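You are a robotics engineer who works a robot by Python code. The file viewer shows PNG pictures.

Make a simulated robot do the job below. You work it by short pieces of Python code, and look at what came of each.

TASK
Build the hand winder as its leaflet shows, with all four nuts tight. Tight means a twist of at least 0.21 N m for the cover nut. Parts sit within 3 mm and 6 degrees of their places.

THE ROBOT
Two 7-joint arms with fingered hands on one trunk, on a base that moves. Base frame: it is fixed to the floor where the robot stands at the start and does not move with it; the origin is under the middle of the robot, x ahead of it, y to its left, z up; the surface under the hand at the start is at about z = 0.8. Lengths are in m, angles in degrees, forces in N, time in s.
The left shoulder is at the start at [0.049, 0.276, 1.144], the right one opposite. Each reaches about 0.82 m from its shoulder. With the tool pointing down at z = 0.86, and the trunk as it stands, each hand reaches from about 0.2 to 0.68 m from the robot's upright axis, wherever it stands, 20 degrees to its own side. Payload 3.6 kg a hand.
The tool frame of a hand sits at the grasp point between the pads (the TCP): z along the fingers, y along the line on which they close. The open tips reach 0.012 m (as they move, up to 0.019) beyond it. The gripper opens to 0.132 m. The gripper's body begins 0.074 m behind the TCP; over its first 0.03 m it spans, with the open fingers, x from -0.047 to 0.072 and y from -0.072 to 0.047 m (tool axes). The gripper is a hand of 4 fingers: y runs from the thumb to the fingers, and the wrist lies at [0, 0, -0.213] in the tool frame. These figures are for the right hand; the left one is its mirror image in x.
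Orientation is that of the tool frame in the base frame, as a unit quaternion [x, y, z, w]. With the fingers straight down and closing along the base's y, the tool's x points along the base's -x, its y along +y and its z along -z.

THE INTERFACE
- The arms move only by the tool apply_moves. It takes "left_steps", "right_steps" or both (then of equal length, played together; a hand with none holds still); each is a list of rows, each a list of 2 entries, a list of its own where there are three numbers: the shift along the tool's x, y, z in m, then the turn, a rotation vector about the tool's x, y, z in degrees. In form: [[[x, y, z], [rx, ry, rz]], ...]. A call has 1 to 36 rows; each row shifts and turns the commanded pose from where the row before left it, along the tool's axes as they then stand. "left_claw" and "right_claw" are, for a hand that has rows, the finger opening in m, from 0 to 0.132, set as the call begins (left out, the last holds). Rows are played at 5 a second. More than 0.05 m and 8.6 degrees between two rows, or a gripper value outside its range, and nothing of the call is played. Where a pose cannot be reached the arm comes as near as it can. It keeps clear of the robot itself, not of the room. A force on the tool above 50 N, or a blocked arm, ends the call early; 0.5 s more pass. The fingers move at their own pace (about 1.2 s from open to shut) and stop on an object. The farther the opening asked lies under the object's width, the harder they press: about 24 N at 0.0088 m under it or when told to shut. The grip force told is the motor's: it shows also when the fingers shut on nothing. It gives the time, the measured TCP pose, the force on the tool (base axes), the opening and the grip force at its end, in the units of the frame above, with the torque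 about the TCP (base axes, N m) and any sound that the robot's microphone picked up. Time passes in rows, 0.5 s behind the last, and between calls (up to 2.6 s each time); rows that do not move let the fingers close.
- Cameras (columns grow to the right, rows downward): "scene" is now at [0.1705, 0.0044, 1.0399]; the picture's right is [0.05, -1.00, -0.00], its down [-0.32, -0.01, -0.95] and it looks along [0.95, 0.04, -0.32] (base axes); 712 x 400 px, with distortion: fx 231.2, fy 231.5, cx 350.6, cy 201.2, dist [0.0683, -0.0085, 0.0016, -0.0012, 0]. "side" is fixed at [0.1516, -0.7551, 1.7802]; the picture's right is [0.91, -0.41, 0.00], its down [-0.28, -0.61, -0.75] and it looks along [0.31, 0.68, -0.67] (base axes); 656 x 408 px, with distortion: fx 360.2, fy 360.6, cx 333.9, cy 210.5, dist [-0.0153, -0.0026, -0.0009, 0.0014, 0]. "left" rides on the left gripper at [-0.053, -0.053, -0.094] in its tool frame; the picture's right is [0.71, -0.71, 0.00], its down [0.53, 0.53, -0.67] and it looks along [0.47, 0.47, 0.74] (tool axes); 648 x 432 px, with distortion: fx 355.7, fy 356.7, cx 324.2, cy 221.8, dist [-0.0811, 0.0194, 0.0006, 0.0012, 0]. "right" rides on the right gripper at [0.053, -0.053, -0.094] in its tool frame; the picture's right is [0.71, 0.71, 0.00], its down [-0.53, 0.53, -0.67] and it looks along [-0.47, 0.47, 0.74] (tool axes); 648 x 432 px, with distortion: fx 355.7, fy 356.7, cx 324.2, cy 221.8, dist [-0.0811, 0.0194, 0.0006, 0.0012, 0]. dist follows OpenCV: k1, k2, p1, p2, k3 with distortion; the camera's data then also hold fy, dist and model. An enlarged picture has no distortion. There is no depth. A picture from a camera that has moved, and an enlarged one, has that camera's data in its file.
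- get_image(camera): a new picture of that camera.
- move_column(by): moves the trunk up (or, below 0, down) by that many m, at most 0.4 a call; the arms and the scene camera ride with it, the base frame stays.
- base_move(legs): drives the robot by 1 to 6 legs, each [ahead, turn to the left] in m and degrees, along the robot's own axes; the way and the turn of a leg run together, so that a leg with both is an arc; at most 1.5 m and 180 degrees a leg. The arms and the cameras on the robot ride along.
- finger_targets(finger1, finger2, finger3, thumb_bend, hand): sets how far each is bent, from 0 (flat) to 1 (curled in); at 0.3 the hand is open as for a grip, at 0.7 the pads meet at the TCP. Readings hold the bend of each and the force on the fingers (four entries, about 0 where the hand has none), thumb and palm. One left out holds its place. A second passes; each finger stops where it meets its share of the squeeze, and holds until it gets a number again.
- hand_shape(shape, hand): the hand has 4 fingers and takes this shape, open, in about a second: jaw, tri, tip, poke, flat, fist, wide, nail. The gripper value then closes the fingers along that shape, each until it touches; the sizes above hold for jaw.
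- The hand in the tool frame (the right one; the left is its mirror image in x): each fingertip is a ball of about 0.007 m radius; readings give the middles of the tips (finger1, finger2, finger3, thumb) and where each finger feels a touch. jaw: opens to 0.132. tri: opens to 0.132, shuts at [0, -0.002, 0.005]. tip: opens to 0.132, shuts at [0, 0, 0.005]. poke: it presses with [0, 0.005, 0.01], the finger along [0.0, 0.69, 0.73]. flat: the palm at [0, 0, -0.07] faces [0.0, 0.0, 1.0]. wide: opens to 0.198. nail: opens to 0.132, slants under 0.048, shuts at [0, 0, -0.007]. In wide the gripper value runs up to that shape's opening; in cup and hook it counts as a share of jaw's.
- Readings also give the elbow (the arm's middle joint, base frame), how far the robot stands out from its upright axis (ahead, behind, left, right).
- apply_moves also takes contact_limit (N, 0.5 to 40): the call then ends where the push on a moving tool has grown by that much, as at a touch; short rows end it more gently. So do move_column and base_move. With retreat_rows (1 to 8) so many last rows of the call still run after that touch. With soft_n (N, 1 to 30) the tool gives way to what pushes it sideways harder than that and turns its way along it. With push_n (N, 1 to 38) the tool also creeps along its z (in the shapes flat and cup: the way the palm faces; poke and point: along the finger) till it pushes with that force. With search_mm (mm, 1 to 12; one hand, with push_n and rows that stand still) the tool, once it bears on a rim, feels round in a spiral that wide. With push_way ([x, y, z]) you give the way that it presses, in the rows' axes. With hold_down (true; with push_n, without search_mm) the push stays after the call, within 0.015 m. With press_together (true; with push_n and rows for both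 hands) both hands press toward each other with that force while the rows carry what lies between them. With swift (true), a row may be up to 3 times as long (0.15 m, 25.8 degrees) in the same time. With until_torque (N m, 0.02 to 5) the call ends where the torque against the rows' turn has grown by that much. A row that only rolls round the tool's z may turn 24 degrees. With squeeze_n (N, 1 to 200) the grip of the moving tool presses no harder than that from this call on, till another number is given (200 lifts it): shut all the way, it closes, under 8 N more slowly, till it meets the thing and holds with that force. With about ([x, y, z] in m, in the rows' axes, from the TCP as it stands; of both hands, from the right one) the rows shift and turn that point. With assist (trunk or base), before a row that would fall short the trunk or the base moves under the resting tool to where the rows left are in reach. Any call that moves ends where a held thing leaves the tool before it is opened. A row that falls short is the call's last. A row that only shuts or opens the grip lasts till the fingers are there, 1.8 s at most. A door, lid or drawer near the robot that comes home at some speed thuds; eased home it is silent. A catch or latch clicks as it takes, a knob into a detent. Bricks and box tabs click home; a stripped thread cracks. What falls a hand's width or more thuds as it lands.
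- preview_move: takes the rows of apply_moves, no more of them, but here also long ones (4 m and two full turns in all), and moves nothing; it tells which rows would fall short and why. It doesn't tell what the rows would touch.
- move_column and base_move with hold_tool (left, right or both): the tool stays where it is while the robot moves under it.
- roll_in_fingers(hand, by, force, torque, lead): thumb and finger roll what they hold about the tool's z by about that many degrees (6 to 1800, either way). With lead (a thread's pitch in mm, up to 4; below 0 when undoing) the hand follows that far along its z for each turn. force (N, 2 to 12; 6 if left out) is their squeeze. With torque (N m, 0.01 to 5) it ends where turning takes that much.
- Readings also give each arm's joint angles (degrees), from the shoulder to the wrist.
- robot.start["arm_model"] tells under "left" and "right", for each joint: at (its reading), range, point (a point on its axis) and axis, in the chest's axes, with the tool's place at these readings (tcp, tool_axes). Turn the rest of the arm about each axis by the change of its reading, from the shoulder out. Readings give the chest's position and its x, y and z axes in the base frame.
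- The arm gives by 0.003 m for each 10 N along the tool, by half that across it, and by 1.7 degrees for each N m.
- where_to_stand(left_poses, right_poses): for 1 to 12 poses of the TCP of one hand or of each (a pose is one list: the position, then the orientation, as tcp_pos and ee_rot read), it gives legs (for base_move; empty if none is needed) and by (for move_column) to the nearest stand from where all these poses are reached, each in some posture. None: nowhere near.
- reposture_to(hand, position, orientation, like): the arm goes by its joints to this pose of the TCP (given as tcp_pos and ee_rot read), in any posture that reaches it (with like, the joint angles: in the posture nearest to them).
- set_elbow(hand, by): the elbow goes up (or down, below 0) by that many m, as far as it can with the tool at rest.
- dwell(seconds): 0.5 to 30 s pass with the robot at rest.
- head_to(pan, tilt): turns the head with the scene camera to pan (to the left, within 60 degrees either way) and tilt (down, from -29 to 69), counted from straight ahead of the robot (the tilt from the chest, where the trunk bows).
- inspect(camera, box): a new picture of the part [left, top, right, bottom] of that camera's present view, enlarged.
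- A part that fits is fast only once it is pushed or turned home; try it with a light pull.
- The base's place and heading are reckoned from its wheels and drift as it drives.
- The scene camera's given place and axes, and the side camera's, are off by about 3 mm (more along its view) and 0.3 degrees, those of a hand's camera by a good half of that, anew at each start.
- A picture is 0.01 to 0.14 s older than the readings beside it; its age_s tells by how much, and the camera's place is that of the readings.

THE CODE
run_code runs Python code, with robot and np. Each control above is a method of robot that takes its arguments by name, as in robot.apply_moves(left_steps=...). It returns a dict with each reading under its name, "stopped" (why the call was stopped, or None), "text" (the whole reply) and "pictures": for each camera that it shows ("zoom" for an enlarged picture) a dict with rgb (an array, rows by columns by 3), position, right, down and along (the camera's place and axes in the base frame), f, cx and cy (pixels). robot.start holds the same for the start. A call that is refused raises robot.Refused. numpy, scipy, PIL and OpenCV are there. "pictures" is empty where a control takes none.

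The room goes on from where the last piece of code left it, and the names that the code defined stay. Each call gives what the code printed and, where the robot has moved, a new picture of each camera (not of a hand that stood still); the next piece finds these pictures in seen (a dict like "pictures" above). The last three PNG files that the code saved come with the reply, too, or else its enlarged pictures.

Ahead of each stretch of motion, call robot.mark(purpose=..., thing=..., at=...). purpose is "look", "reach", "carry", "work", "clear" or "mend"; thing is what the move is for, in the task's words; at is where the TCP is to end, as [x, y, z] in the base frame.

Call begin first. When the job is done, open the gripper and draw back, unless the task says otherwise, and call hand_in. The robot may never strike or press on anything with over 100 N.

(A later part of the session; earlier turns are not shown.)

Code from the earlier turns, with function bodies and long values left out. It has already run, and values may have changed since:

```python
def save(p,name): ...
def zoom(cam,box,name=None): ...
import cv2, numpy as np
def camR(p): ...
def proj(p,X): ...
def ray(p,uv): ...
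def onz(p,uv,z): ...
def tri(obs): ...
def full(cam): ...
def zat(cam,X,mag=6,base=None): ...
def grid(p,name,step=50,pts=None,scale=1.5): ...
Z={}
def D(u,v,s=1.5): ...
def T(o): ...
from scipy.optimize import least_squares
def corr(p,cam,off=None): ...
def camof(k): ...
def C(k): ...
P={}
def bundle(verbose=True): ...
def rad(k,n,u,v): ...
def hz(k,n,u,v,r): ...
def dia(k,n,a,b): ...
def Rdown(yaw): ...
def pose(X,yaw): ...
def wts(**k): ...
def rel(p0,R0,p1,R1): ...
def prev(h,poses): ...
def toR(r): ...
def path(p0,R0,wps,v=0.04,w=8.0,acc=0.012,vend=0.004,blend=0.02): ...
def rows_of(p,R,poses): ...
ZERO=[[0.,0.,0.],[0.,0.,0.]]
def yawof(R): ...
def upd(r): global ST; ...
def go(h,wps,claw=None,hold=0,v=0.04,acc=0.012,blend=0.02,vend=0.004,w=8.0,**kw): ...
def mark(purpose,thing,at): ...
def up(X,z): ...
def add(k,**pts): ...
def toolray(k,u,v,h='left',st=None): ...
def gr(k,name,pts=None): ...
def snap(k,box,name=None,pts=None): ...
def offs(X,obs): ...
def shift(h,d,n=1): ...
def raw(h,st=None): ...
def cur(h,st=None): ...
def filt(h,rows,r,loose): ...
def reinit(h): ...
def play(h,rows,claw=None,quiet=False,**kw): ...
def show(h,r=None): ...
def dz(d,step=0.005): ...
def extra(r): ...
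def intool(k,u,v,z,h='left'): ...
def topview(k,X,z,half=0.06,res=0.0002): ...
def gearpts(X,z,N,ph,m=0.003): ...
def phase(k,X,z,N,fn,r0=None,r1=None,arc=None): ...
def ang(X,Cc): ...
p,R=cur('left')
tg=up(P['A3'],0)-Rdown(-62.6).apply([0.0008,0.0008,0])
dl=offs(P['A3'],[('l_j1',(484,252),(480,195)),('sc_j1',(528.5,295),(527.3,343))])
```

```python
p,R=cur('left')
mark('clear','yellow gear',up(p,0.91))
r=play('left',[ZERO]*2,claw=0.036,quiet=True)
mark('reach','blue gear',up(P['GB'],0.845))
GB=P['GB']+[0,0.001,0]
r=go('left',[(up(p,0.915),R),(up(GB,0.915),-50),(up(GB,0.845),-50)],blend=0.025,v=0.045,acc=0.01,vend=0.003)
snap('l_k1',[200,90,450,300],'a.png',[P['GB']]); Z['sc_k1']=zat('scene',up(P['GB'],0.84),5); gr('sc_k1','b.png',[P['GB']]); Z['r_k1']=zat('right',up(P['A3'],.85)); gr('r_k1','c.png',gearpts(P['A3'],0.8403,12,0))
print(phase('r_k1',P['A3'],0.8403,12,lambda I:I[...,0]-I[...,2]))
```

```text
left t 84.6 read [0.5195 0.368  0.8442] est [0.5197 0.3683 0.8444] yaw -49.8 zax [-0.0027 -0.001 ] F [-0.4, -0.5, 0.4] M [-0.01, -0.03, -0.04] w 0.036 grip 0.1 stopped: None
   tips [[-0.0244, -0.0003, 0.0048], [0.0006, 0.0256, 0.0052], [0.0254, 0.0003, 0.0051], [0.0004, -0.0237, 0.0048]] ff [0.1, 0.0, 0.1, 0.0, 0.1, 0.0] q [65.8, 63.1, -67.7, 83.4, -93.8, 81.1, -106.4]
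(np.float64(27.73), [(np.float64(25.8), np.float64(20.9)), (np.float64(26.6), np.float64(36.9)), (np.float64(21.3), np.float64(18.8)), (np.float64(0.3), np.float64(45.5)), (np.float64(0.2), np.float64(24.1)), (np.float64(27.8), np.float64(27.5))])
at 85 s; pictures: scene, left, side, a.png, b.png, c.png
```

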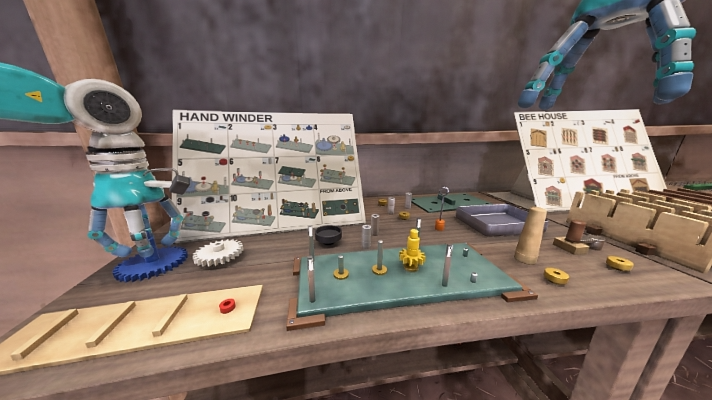

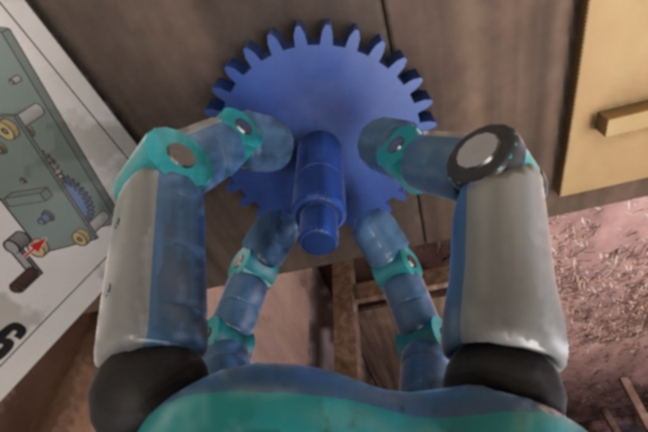

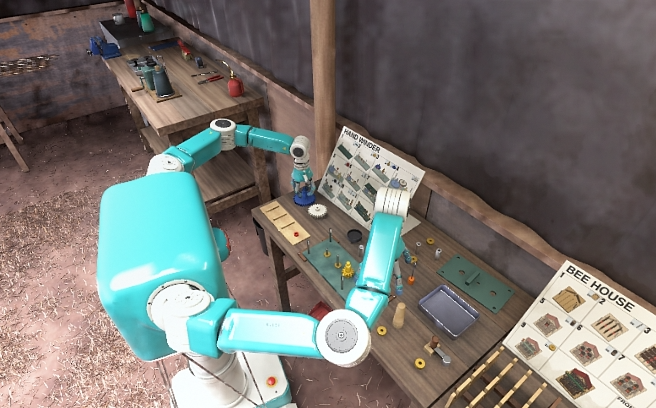

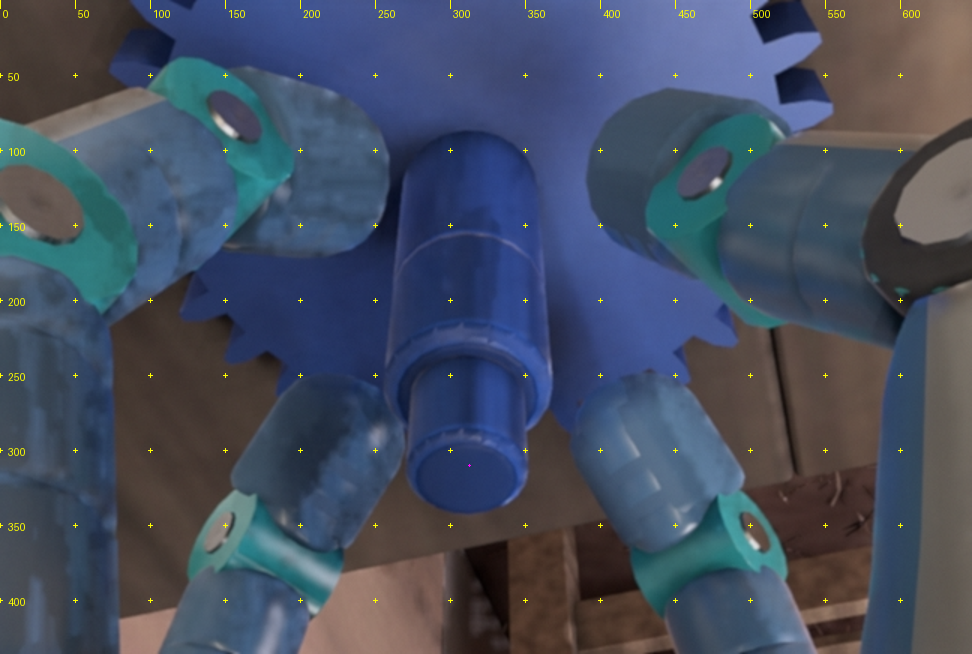

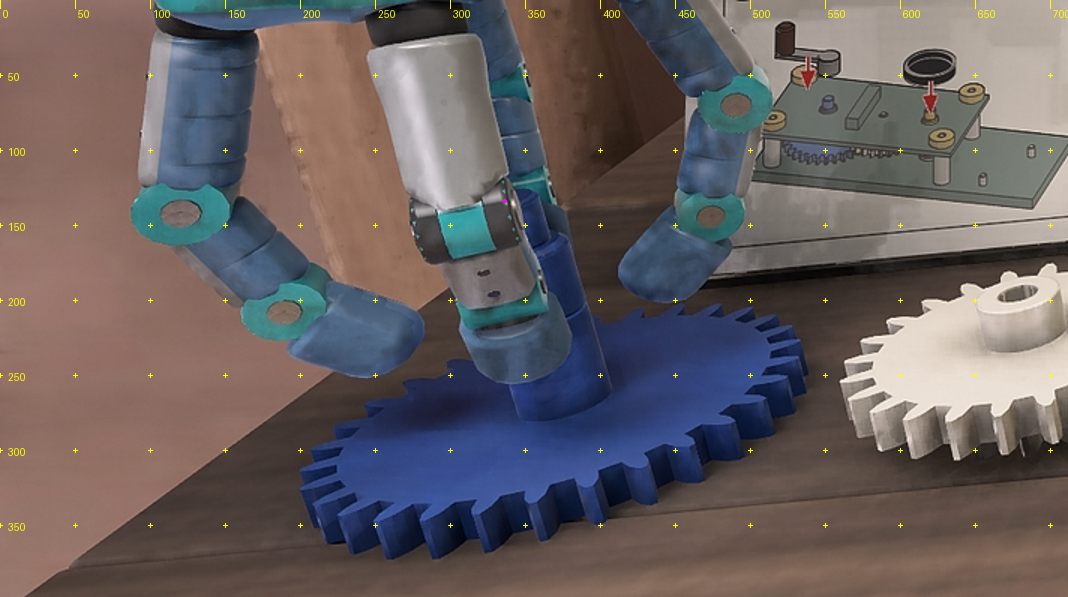

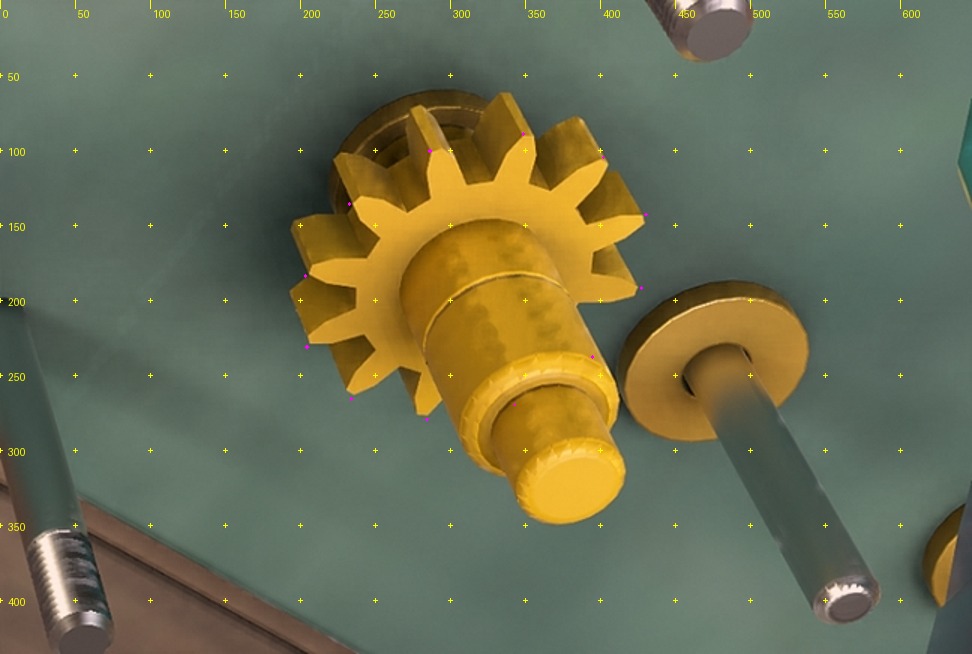

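```python
t,X=intool('l_k1',468,478,0.8636); print(t,X)
r=play('left',[[[(t[0]-0.0008)/2,(t[1]-0.0003)/2,0],[0,0,0]]]*2+[ZERO],claw=0.024,quiet=True)
r=play('left',[ZERO]*4,claw=0.0,squeeze_n=7.5)
snap('l_k2',[190,10,460,280],'a.png')
p,R=cur('left')
mark('carry','blue gear',up(P['A1'],0.8615))
tg=up(P['A1'],0)-Rdown(-50).apply([0.0005,0.0005,0])
r=go('left',[(up(p,0.945),R),(up(tg,0.945),-50),(up(tg,0.901),-50)],blend=0.025,v=0.035,acc=0.006,vend=0.003,squeeze_n=12)
snap('l_k3',[150,0,500,280],'b.png',[P['A1'],P['A2'],P['PNL']]); Z['sc_k3']=zat('scene',P['A1']+[0,0,0.012],4.5); gr('sc_k3','c.png',[P['A1'],up(P['A1'],.8185)])
```

```text
[ 0.0009  0.0019 -0.0192] [0.5205 0.3702 0.8636]
left t 87.7 read [0.5209 0.3708 0.8437] est [0.5209 0.3702 0.8441] yaw -49.8 zax [-0.0045 -0.0001] F [-1.3, -0.7, -1.1] M [-0.04, 0.01, -0.03] w 0.0131 grip 5.5 stopped: None
   tips [[-0.0144, 0.0001, 0.0057], [0.0, 0.0136, 0.0058], [0.0124, -0.0001, 0.0052], [-0.0005, -0.0125, 0.0051]] ff [5.2, 4.7, 4.7, 0.0, 5.2, 0.0] q [65.9, 63.1, -67.7, 83.0, -93.7, 81.1, -106.9]
left t 92.2 read [0.4778 0.0332 0.9028] est [0.478  0.0331 0.9022] yaw -49.9 zax [0.0025 0.0054] F [0.8, -1.0, -0.9] M [-0.02, -0.03, -0.02] w 0.014 grip 12.4 stopped: None
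   tips [[-0.0125, 0.0005, 0.0051], [-0.0007, 0.0134, 0.0056], [0.0124, -0.0001, 0.0052], [-0.0004, -0.012, 0.0054]] ff [10.8, 10.3, 10.1, 0.0, 11.0, 0.0] q [84.9, 25.1, -71.0, 81.3, -95.0, 90.3, -67.7]
at 92 s; pictures: scene, left, side, a.png, b.png, c.png
```

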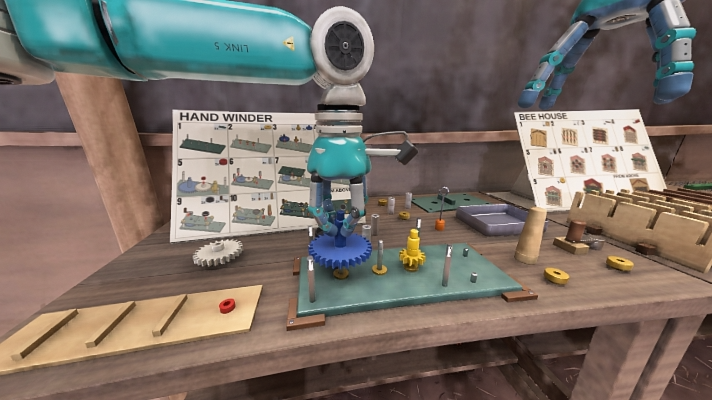

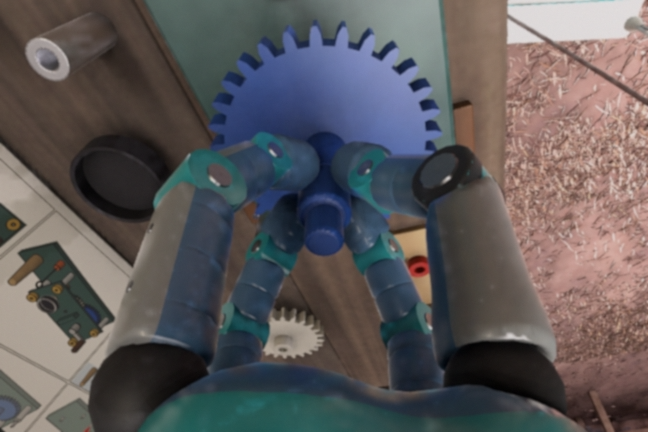

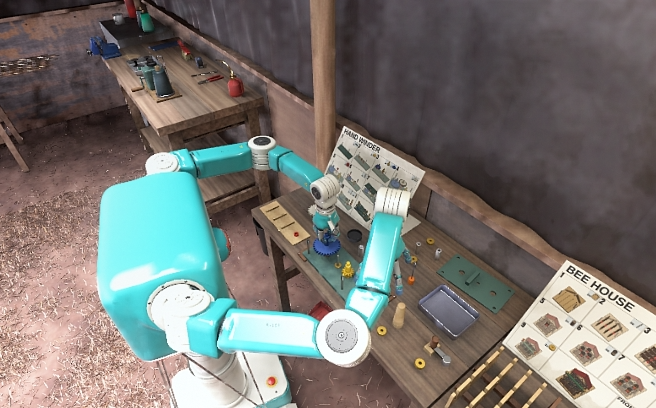

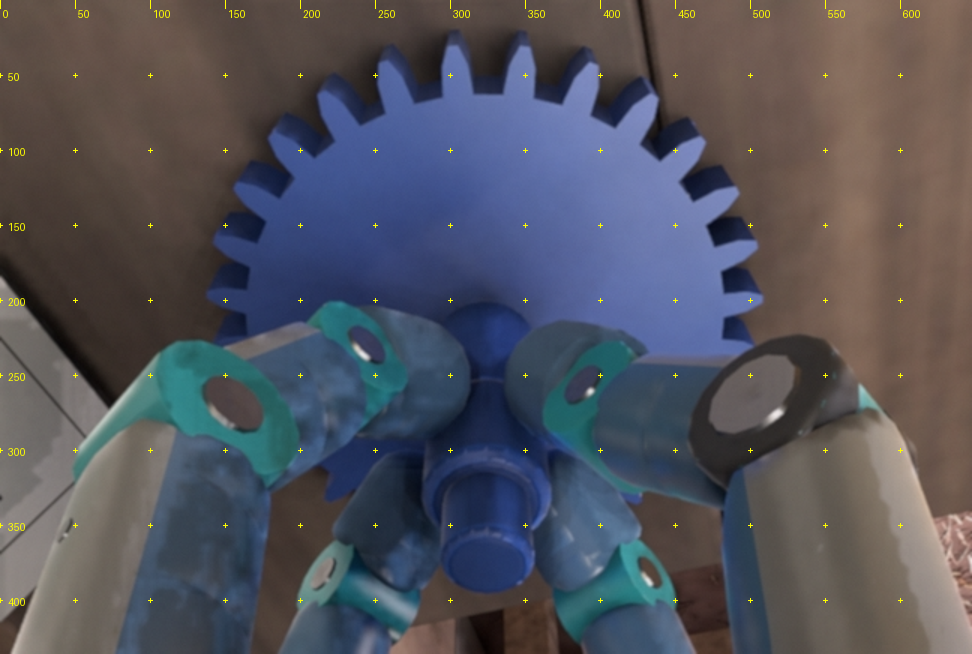

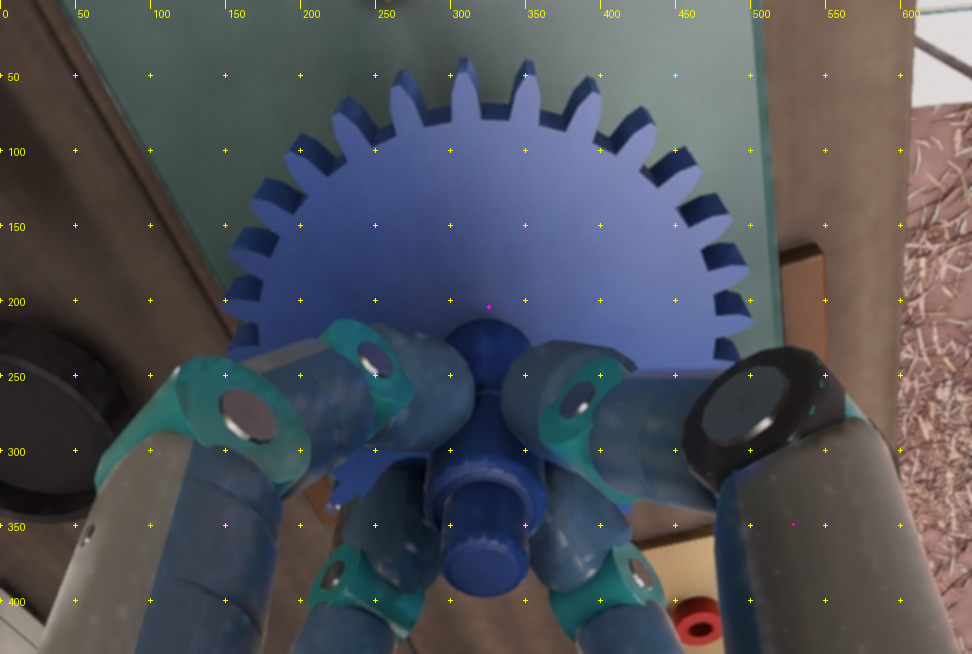

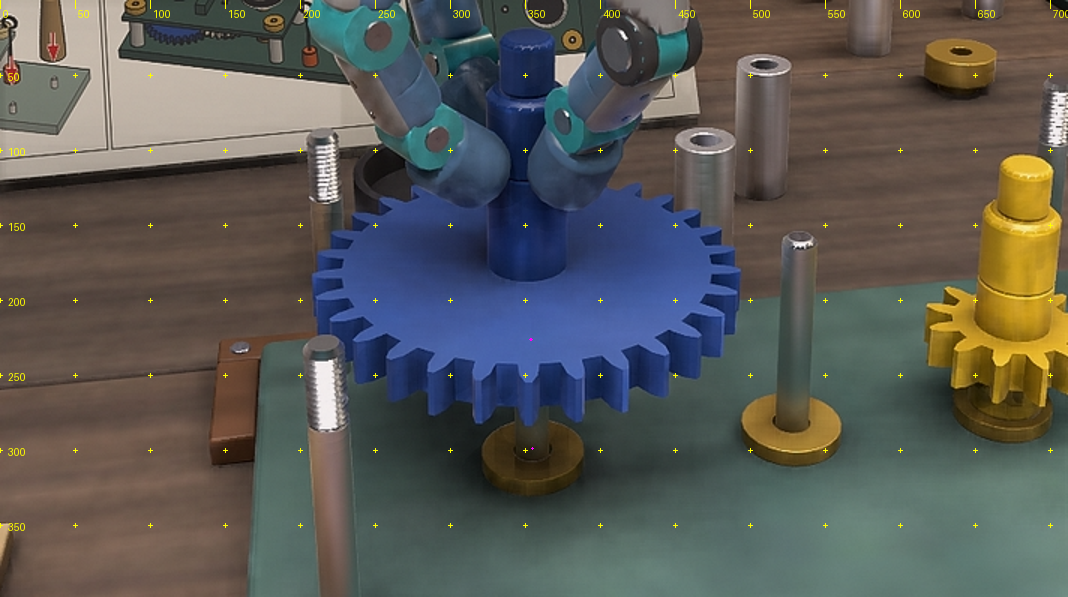

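```python
Z['sd_k3']=zat('side',P['A1']+[0,0,0.01],10); gr('sd_k3','a.png',[P['A1'],up(P['A1'],.8185),P['A2'],P['PNL']])
k='sd_k3'
im=topview(k,P['A1'],0.868,0.06,0.00015); n=im.shape[0]
cv2.circle(im,(int((n-1)/2*16),int((n-1)/2*16)),int(0.048/0.00015*16),(255,0,255),1,cv2.LINE_AA,4); cv2.circle(im,(int((n-1)/2*16),int((n-1)/2*16)),int(0.009/0.00015*16),(255,0,255),1,cv2.LINE_AA,4)
save(im,'b.png')
```

```text
at 92 s; pictures: a.png, b.png
```

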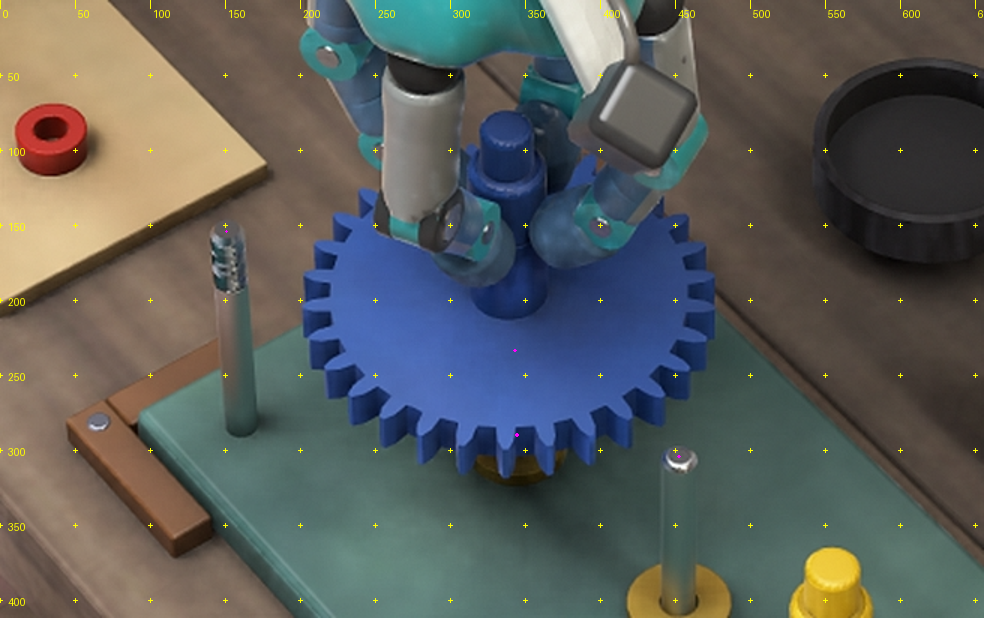

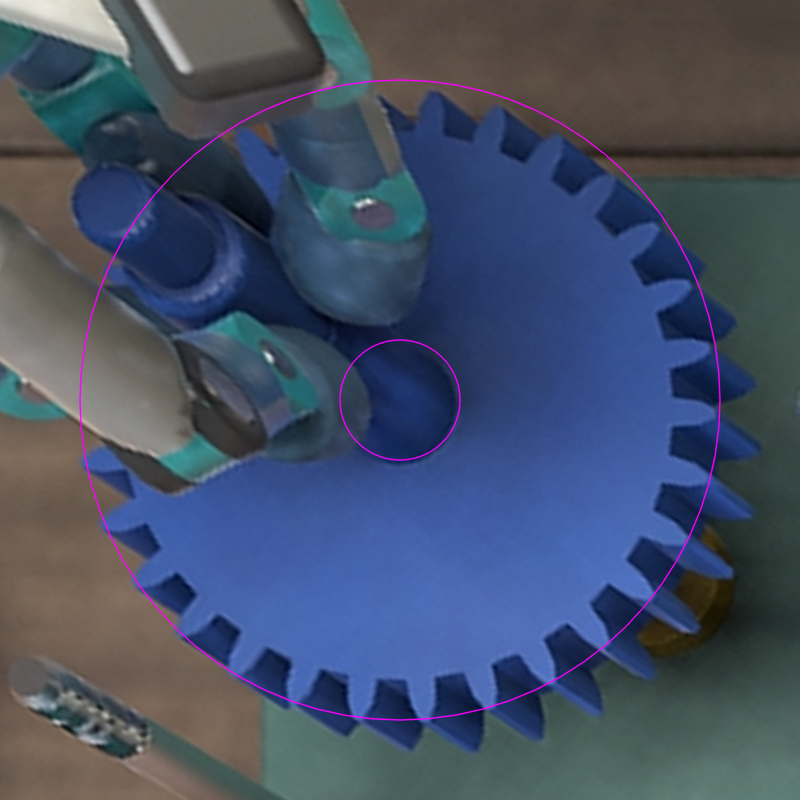

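```python
dl=offs(P['A1'],[('sd_k3',(509.5,290),(515.5,350)),('sc_k3',(526.7,265),(532.5,430))])
r=play('left',shift('left',dl)+dz(0.007,0.007)+dz(0.008,0.002)+dz(0.022,0.005)+dz(0.006,0.002),contact_limit=4)
snap('l_k4',[150,0,500,280],'a.png'); Z['sc_k4']=zat('scene',P['A1']-[0,0,0.005],4.5); gr('sc_k4','b.png')
```

```text
sd_k3 n [-0.9238  0.3829] mm -1.03
    sc_k3 n [-0.0985  0.9951] mm -0.70
    shift mm [ 0.863  -0.6157]
   >> stopped in row 14 (left hand): the force on the tool changed by as much as was asked; the commanded pose now lies on the row's line, as far along as the tool got
left t 95.8 read [0.4783 0.0323 0.8605] est [0.4785 0.0324 0.8605] yaw -49.9 zax [0.0017 0.0036] F [-0.6, 0.0, -0.7] M [0.02, 0.01, 0.0] w 0.0136 grip 11.6 stopped: stopped in row 14 (left hand): the force on the tool changed by as much as was asked; the commanded pose now lies on the row's line, as far along as the tool got
   tips [[-0.0125, 0.0005, 0.0051], [-0.0007, 0.0134, 0.0056], [0.013, -0.0009, 0.0036], [-0.0002, -0.0133, 0.0052]] ff [11.6, 10.0, 11.6, 0.1, 10.2, 0.0] q [81.8, 23.6, -73.5, 79.6, -97.8, 86.8, -68.5]
at 96 s; pictures: scene, left, side, a.png, b.png
```

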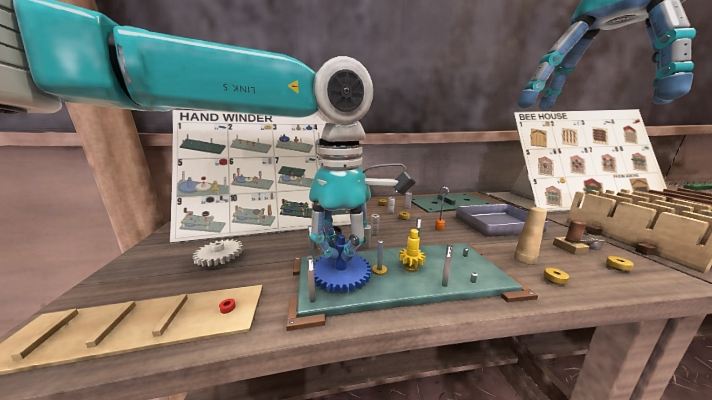

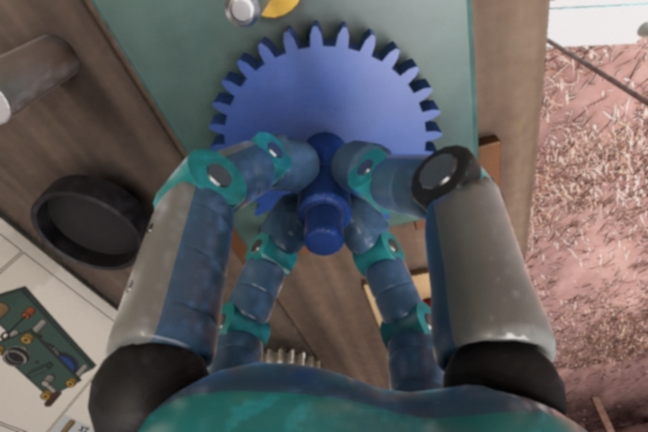

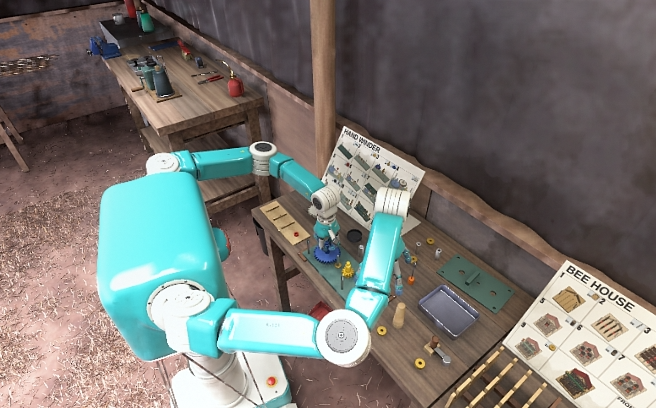

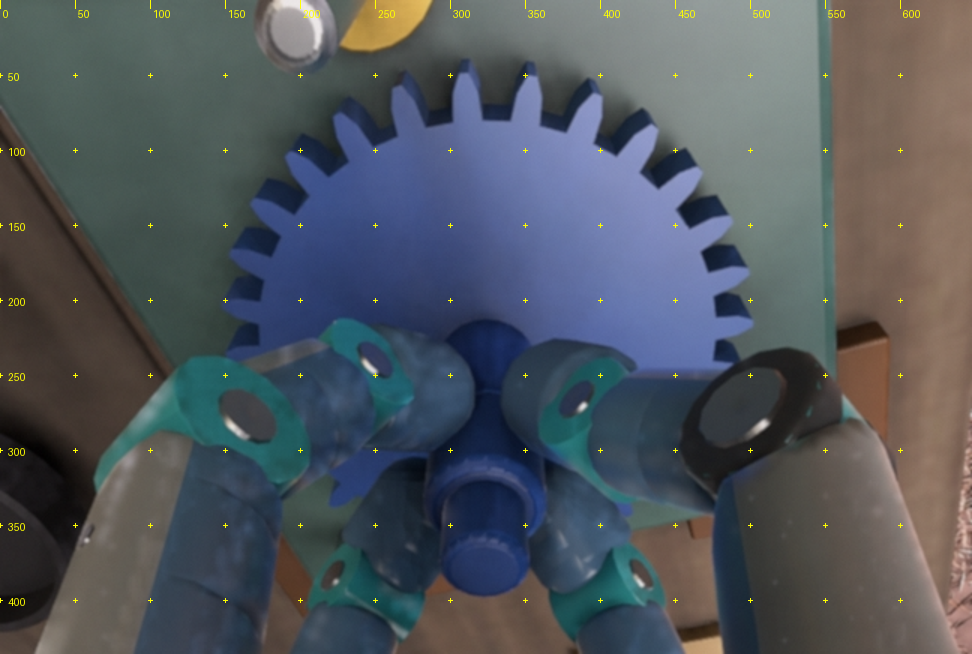

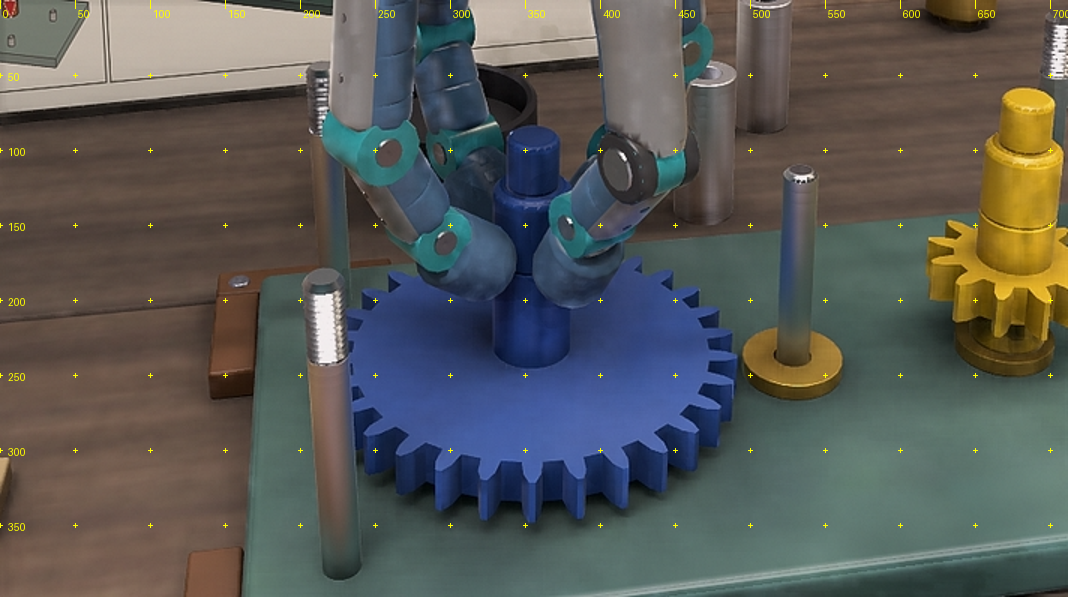

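```python
p,R=cur('left')
mark('clear','blue gear',up(p,0.91))
r=play('left',[ZERO]*2,claw=0.032,quiet=True)
GW=P['GW']+[0,0.0012,0]
mark('reach','white gear',up(GW,0.837))
r=go('left',[(up(p,0.912),R),(up(GW,0.912),-31),(up(GW,0.84),-31)],blend=0.025,v=0.045,acc=0.01,vend=0.003)
snap('l_m1',[200,90,450,300],'a.png',[P['GW']]); Z['sc_m1']=zat('scene',up(P['GW'],0.83),6); gr('sc_m1','b.png',[P['GW']])
Z['sd_m1']=zat('side',up(P['A2'],.83),8); gr('sd_m1','c.png',np.vstack([gearpts(P['A3'],0.8393,12,28.5),gearpts(P['A1'],0.8273,30,3)]))
Z['sc_m2']=zat('scene',up(P['A2']+[0,0.02,0],.83),4)
for k in ['sd_m1','sc_m2']: print(k,phase(k,P['A1'],0.8273,30,lambda I:I[...,2]-I[...,1]),phase(k,P['A3'],0.8393,12,lambda I:I[...,0]-I[...,2]))
```

```text
left t 100.3 read [0.5372 0.2631 0.8399] est [0.5368 0.2629 0.8399] yaw -31.2 zax [-0.0016 -0.0058] F [-0.5, 1.1, -0.6] M [0.01, 0.02, 0.0] w 0.032 grip 0.1 stopped: None
   tips [[-0.0226, -0.0005, 0.0059], [-0.0005, 0.022, 0.0051], [0.0229, -0.0008, 0.0054], [0.0002, -0.0216, 0.0051]] ff [0.0, 0.1, 0.0, 0.0, 0.1, 0.1] q [71.2, 50.2, -70.3, 80.6, -96.0, 82.4, -77.1]
sd_m1 (np.float64(10.8), [(np.float64(11.6), np.float64(5.8)), (np.float64(11.7), np.float64(17.7)), (np.float64(10.6), np.float64(14.9)), (np.float64(10.3), np.float64(15.8)), (np.float64(10.2), np.float64(9.5)), (np.float64(10.3), np.float64(9.4))]) (np.float64(28.56), [(np.float64(28.2), np.float64(15.3)), (np.float64(27.5), np.float64(38.7)), (np.float64(5.7), np.float64(15.5)), (np.float64(27.9), np.float64(32.3)), (np.float64(28.7), np.float64(19.7)), (np.float64(28.2), np.float64(22.1))])
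sc_m2 (np.float64(11.05), [(np.float64(0.3), np.float64(18.6)), (np.float64(10.7), np.float64(11.9)), (np.float64(10.1), np.float64(10.1)), (np.float64(9.6), np.float64(5.8)), (np.float64(10.4), np.float64(7.2)), (np.float64(11.8), np.float64(4.9))]) (np.float64(28.14), [(np.float64(0.3), np.float64(21.6)), (np.float64(24.4), np.float64(17.1)), (np.float64(23.1), np.float64(23.7)), (np.float64(0.1), np.float64(13.1)), (np.float64(30.0), np.float64(12.4)), (np.float64(2.5), np.float64(16.9))])
at 100 s; pictures: scene, left, side, a.png, b.png, c.png
```

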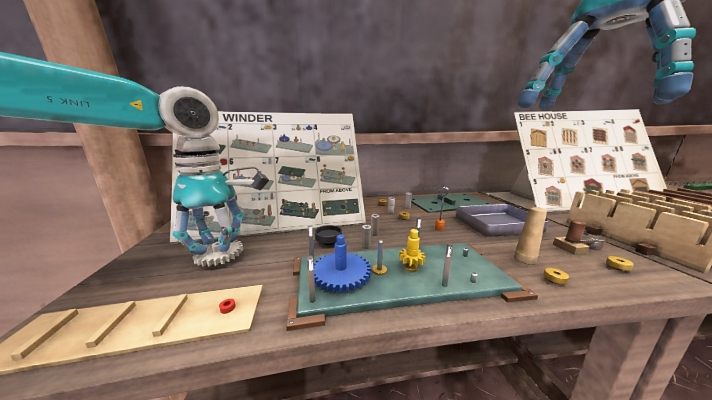

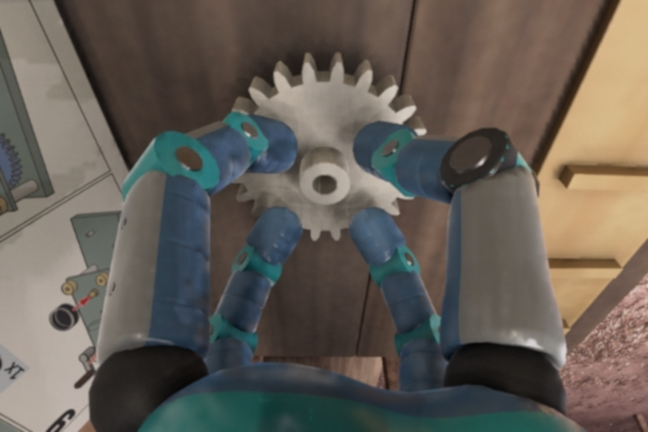

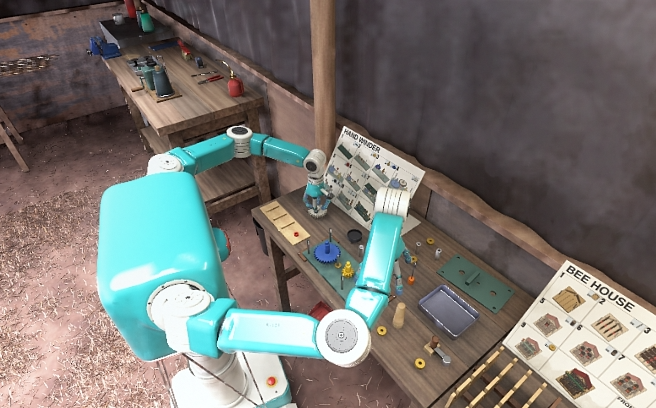

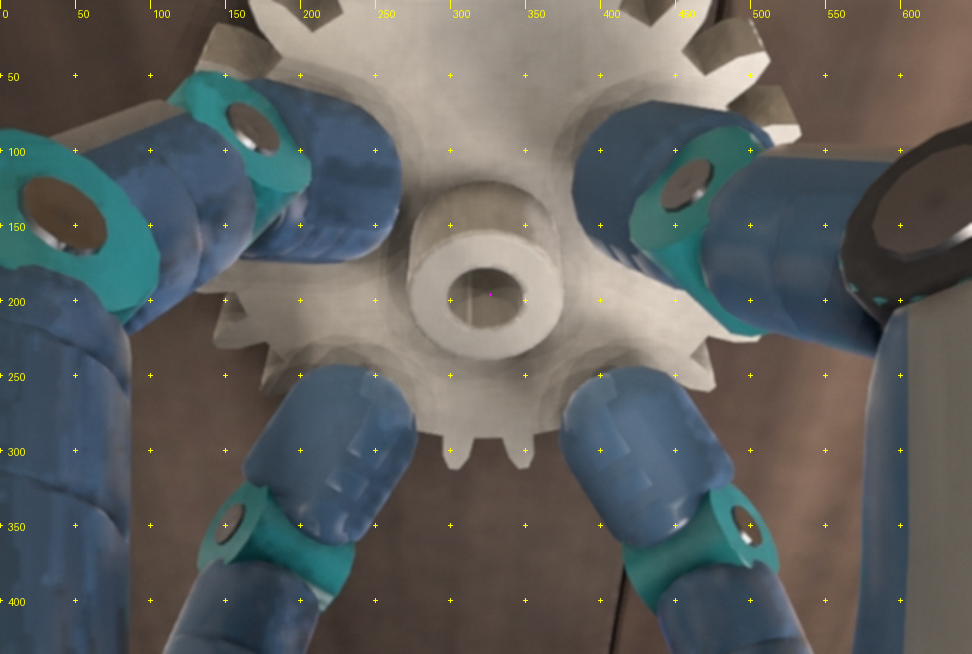

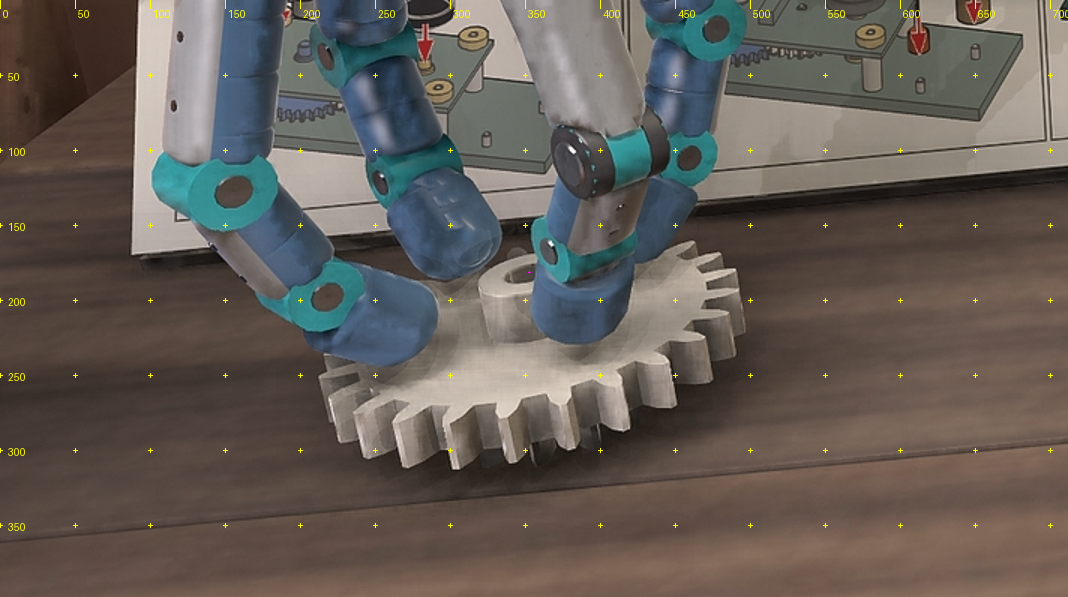

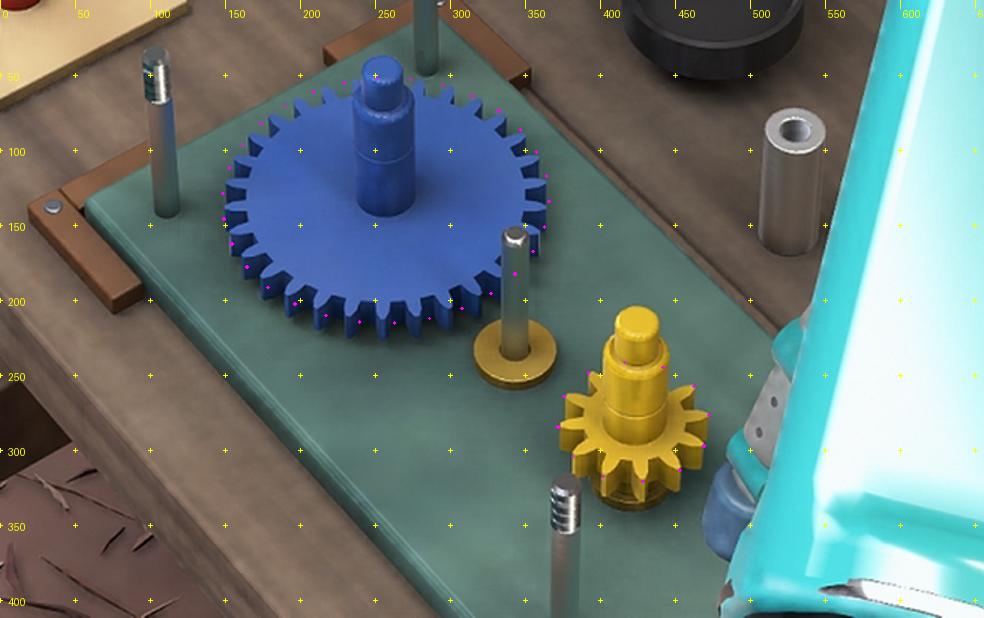

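```python
print(intool('l_m1',486,298,0.8334))
r=play('left',dz(0.006,0.0015),claw=0.023,contact_limit=1.5)
r=play('left',[ZERO]*4,claw=0.0,squeeze_n=7.5)
snap('l_m2',[200,30,450,260],'a.png'); Z['sc_m3']=zat('scene',up(P['GW'],0.83),6); gr('sc_m3','b.png')
```

```text
(array([ 0.0001, -0.0012,  0.0065]), array([0.536 , 0.2619, 0.8334]))
   >> stopped in row 4 (left hand): the force on the tool changed by as much as was asked; the commanded pose now lies on the row's line, as far along as the tool got
left t 102.0 read [0.5366 0.2619 0.8353] est [0.5367 0.2625 0.8353] yaw -31.2 zax [-0.0016 -0.0058] F [-0.8, 0.1, 0.0] M [0.03, 0.04, 0.0] w 0.0222 grip 0.0 stopped: stopped in row 4 (left hand): the force on the tool changed by as much as was asked; the commanded pose now lies on the row's line, as far along as the tool got
   tips [[-0.0186, 0.0001, 0.0068], [-0.0005, 0.0194, 0.0063], [0.0195, 0.0001, 0.0056], [-0.0001, -0.0187, 0.0063]] ff [0.1, 0.0, 1.0, 0.1, 0.0, 0.0] q [70.9, 49.8, -70.5, 80.3, -96.3, 82.0, -77.1]
left t 103.2 read [0.5367 0.2621 0.8348] est [0.5367 0.2624 0.835 ] yaw -31.2 zax [-0.0016 -0.0058] F [-0.1, -0.2, -0.2] M [0.0, -0.03, 0.02] w 0.013 grip 7.2 stopped: None
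   tips [[-0.0132, -0.001, 0.0052], [0.0003, 0.0129, 0.0052], [0.0122, 0.0001, 0.0054], [0.0003, -0.0129, 0.0049]] ff [7.8, 6.9, 7.2, 0.0, 6.7, 0.1] q [70.8, 49.8, -70.5, 80.3, -96.4, 82.0, -77.1]
at 103 s; pictures: scene, left, side, a.png, b.png
```

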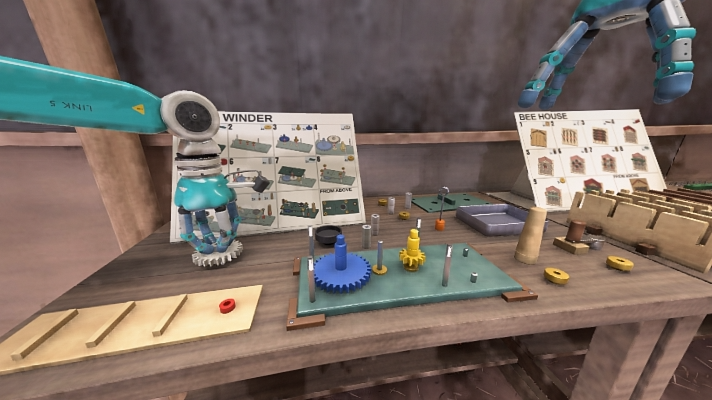

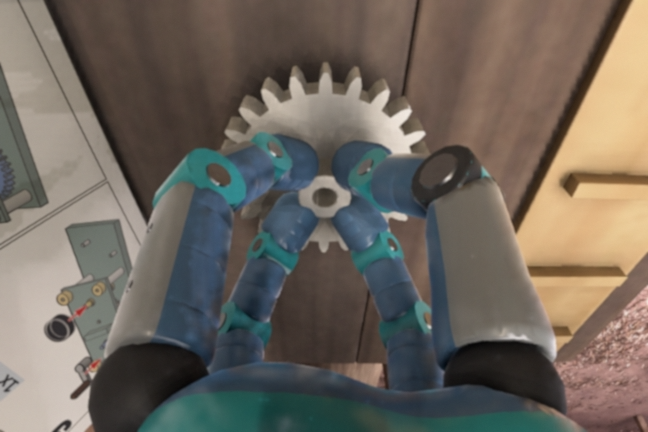

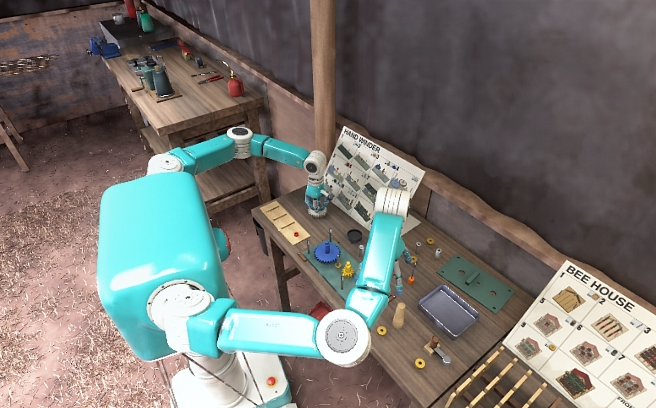

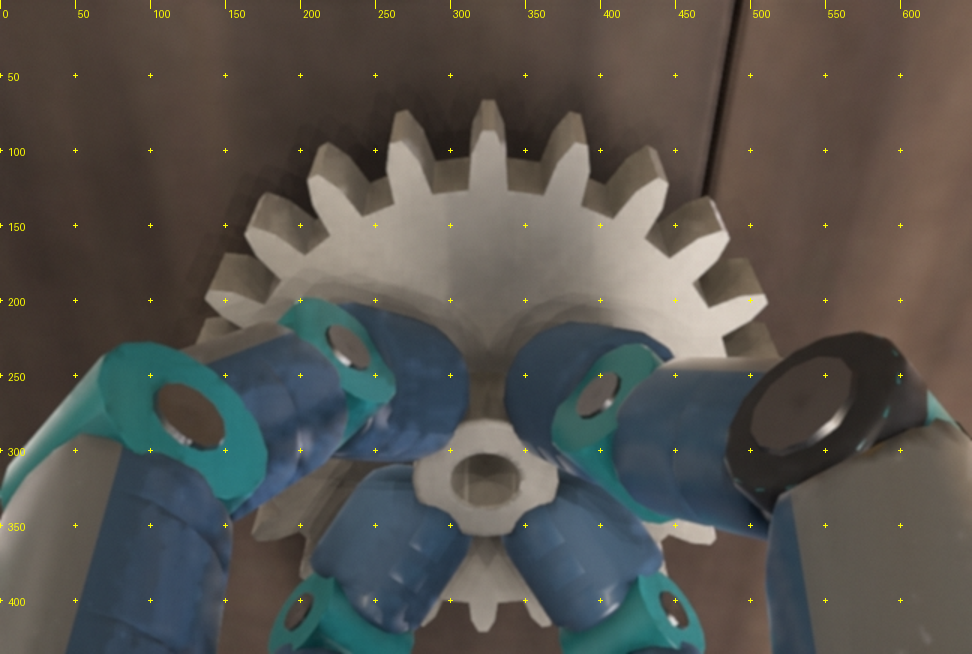

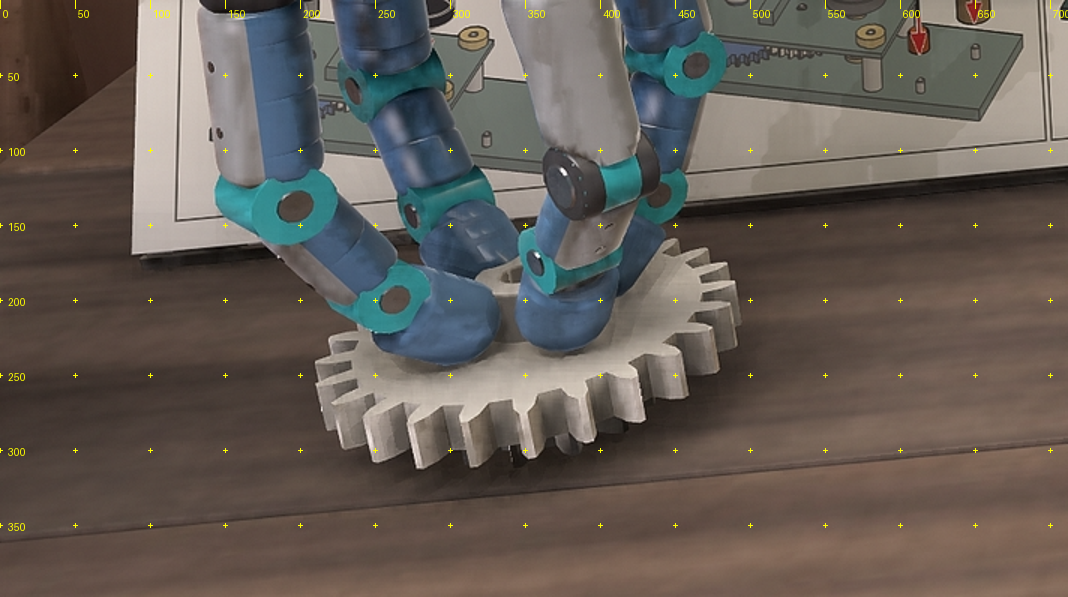

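```python
t,Xg=intool('l_m2',487,479,0.8334); print(t,Xg)
Xr=onz(C('l_m2'),D(487,479),0.8334)
print(phase('l_m2',Xr,0.8228,24,lambda I:I.mean(-1)))
for u,v in [(488,130),(395,142),(582,142),(310,178),(664,181)]: print(ang(onz(C('l_m2'),D(u,v),0.8228),Xr))
Z['sc_gw2']=zoom('scene',[188,235,248,272]); 
im=(255*(Z['sc_gw2']['rgb']/255.)**0.55).astype(np.uint8); save(cv2.resize(im,None,fx=1.5,fy=1.5,interpolation=cv2.INTER_CUBIC),'b.png')
```

```text
[ 0.001  -0.0006  0.0016] [0.5356 0.2624 0.8334]
(np.float64(1.07), [(np.float64(0.2), np.float64(26.2)), (np.float64(1.1), np.float64(2.4)), (np.float64(0.9), np.float64(7.8)), (np.float64(0.3), np.float64(14.5)), (np.float64(2.1), np.float64(7.5)), (np.float64(2.0), np.float64(29.5))])
(np.float64(1.4), np.float64(38.0))
(np.float64(16.4), np.float64(38.1))
(np.float64(346.3), np.float64(38.1))
(np.float64(31.7), np.float64(38.1))
(np.float64(331.1), np.float64(37.9))
at 103 s; pictures: b.png
```

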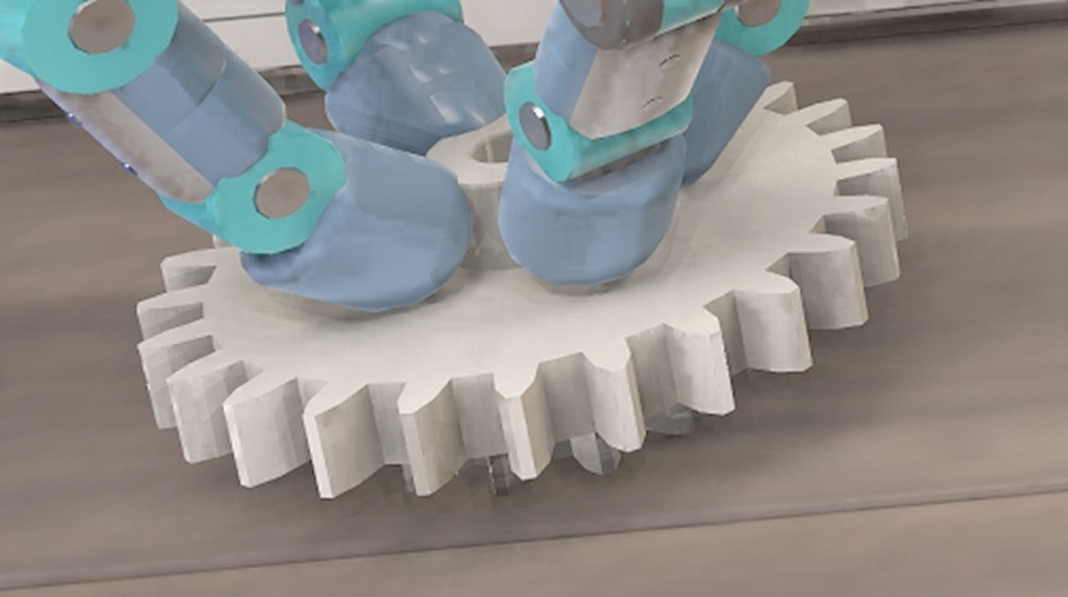

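```python
pts=np.array([onz(C('sc_gw2'),D(u,v),0.8228) for u,v in [(141,306),(172,383),(310,416),(406,413),(512,398),(620,371),(714,335),(795,289),(851,243),(894,162),(843,100)]])
s=least_squares(lambda c:np.linalg.norm(pts[:,:2]-c[:2],axis=1)-c[2],[.536,.262,.039]); Cg=np.r_[s.x[:2],0.82]; print(s.x)
print([ang(x,Cg) for x in pts])
for u,v in [(498,493),(611,474),(692,428)]: print('pinion',ang(onz(C('sc_gw2'),D(u,v),0.8013),Cg))
```

```text
[0.5347 0.2616 0.0381]
[(np.float64(195.1), np.float64(38.2)), (np.float64(225.9), np.float64(38.2)), (np.float64(255.5), np.float64(38.0)), (np.float64(270.3), np.float64(37.9)), (np.float64(285.5), np.float64(38.1)), (np.float64(300.8), np.float64(38.4)), (np.float64(315.4), np.float64(38.5)), (np.float64(331.2), np.float64(38.1)), (np.float64(346.5), np.float64(37.9)), (np.float64(15.4), np.float64(38.1)), (np.float64(46.1), np.float64(38.2))]
pinion (np.float64(268.7), np.float64(20.0))
pinion (np.float64(300.6), np.float64(21.1))
pinion (np.float64(329.6), np.float64(19.5))
at 103 s; pictures: none, as the robot has not moved
```

```python
p,R=cur('left')
mark('carry','white gear',up(P['A2'],0.8515))
YWG=-31.2-9.4
tg=up(P['A2'],0)+[0.0005,-0.0003,0]-Rdown(YWG).apply([0.0005,-0.0003,0])
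r=go('left',[(up(p,0.932),R),(up(tg,0.932),YWG),(up(tg,0.907),YWG)],blend=0.02,v=0.035,acc=0.006,vend=0.003,squeeze_n=10)
snap('l_n1',[190,0,460,280],'a.png',[P['A2'],P['A1'],P['A3']]); Z['sc_n1']=zat('scene',P['A2']+[0,0,0.005],5); gr('sc_n1','b.png',[P['A2']]); Z['sd_n1']=zat('side',P['A2'],10); gr('sd_n1','c.png',[P['A2'],up(P['A2'],.8185),P['PNR']])
```

```text
left t 107.3 read [ 0.4926 -0.0282  0.905 ] est [ 0.4927 -0.0282  0.9057] yaw -40.2 zax [-0.0014 -0.0038] F [-0.3, -0.3, -0.4] M [0.02, 0.01, 0.01] w 0.0131 grip 9.8 stopped: None
   tips [[-0.0132, -0.001, 0.0052], [0.0003, 0.0129, 0.0052], [0.0122, 0.0001, 0.0054], [-0.0008, -0.0123, 0.0048]] ff [9.3, 8.5, 8.6, 0.0, 8.6, 0.1] q [89.6, 13.5, -71.8, 64.9, -93.7, 89.4, -62.0]
at 107 s; pictures: scene, left, side, a.png, b.png, c.png
```

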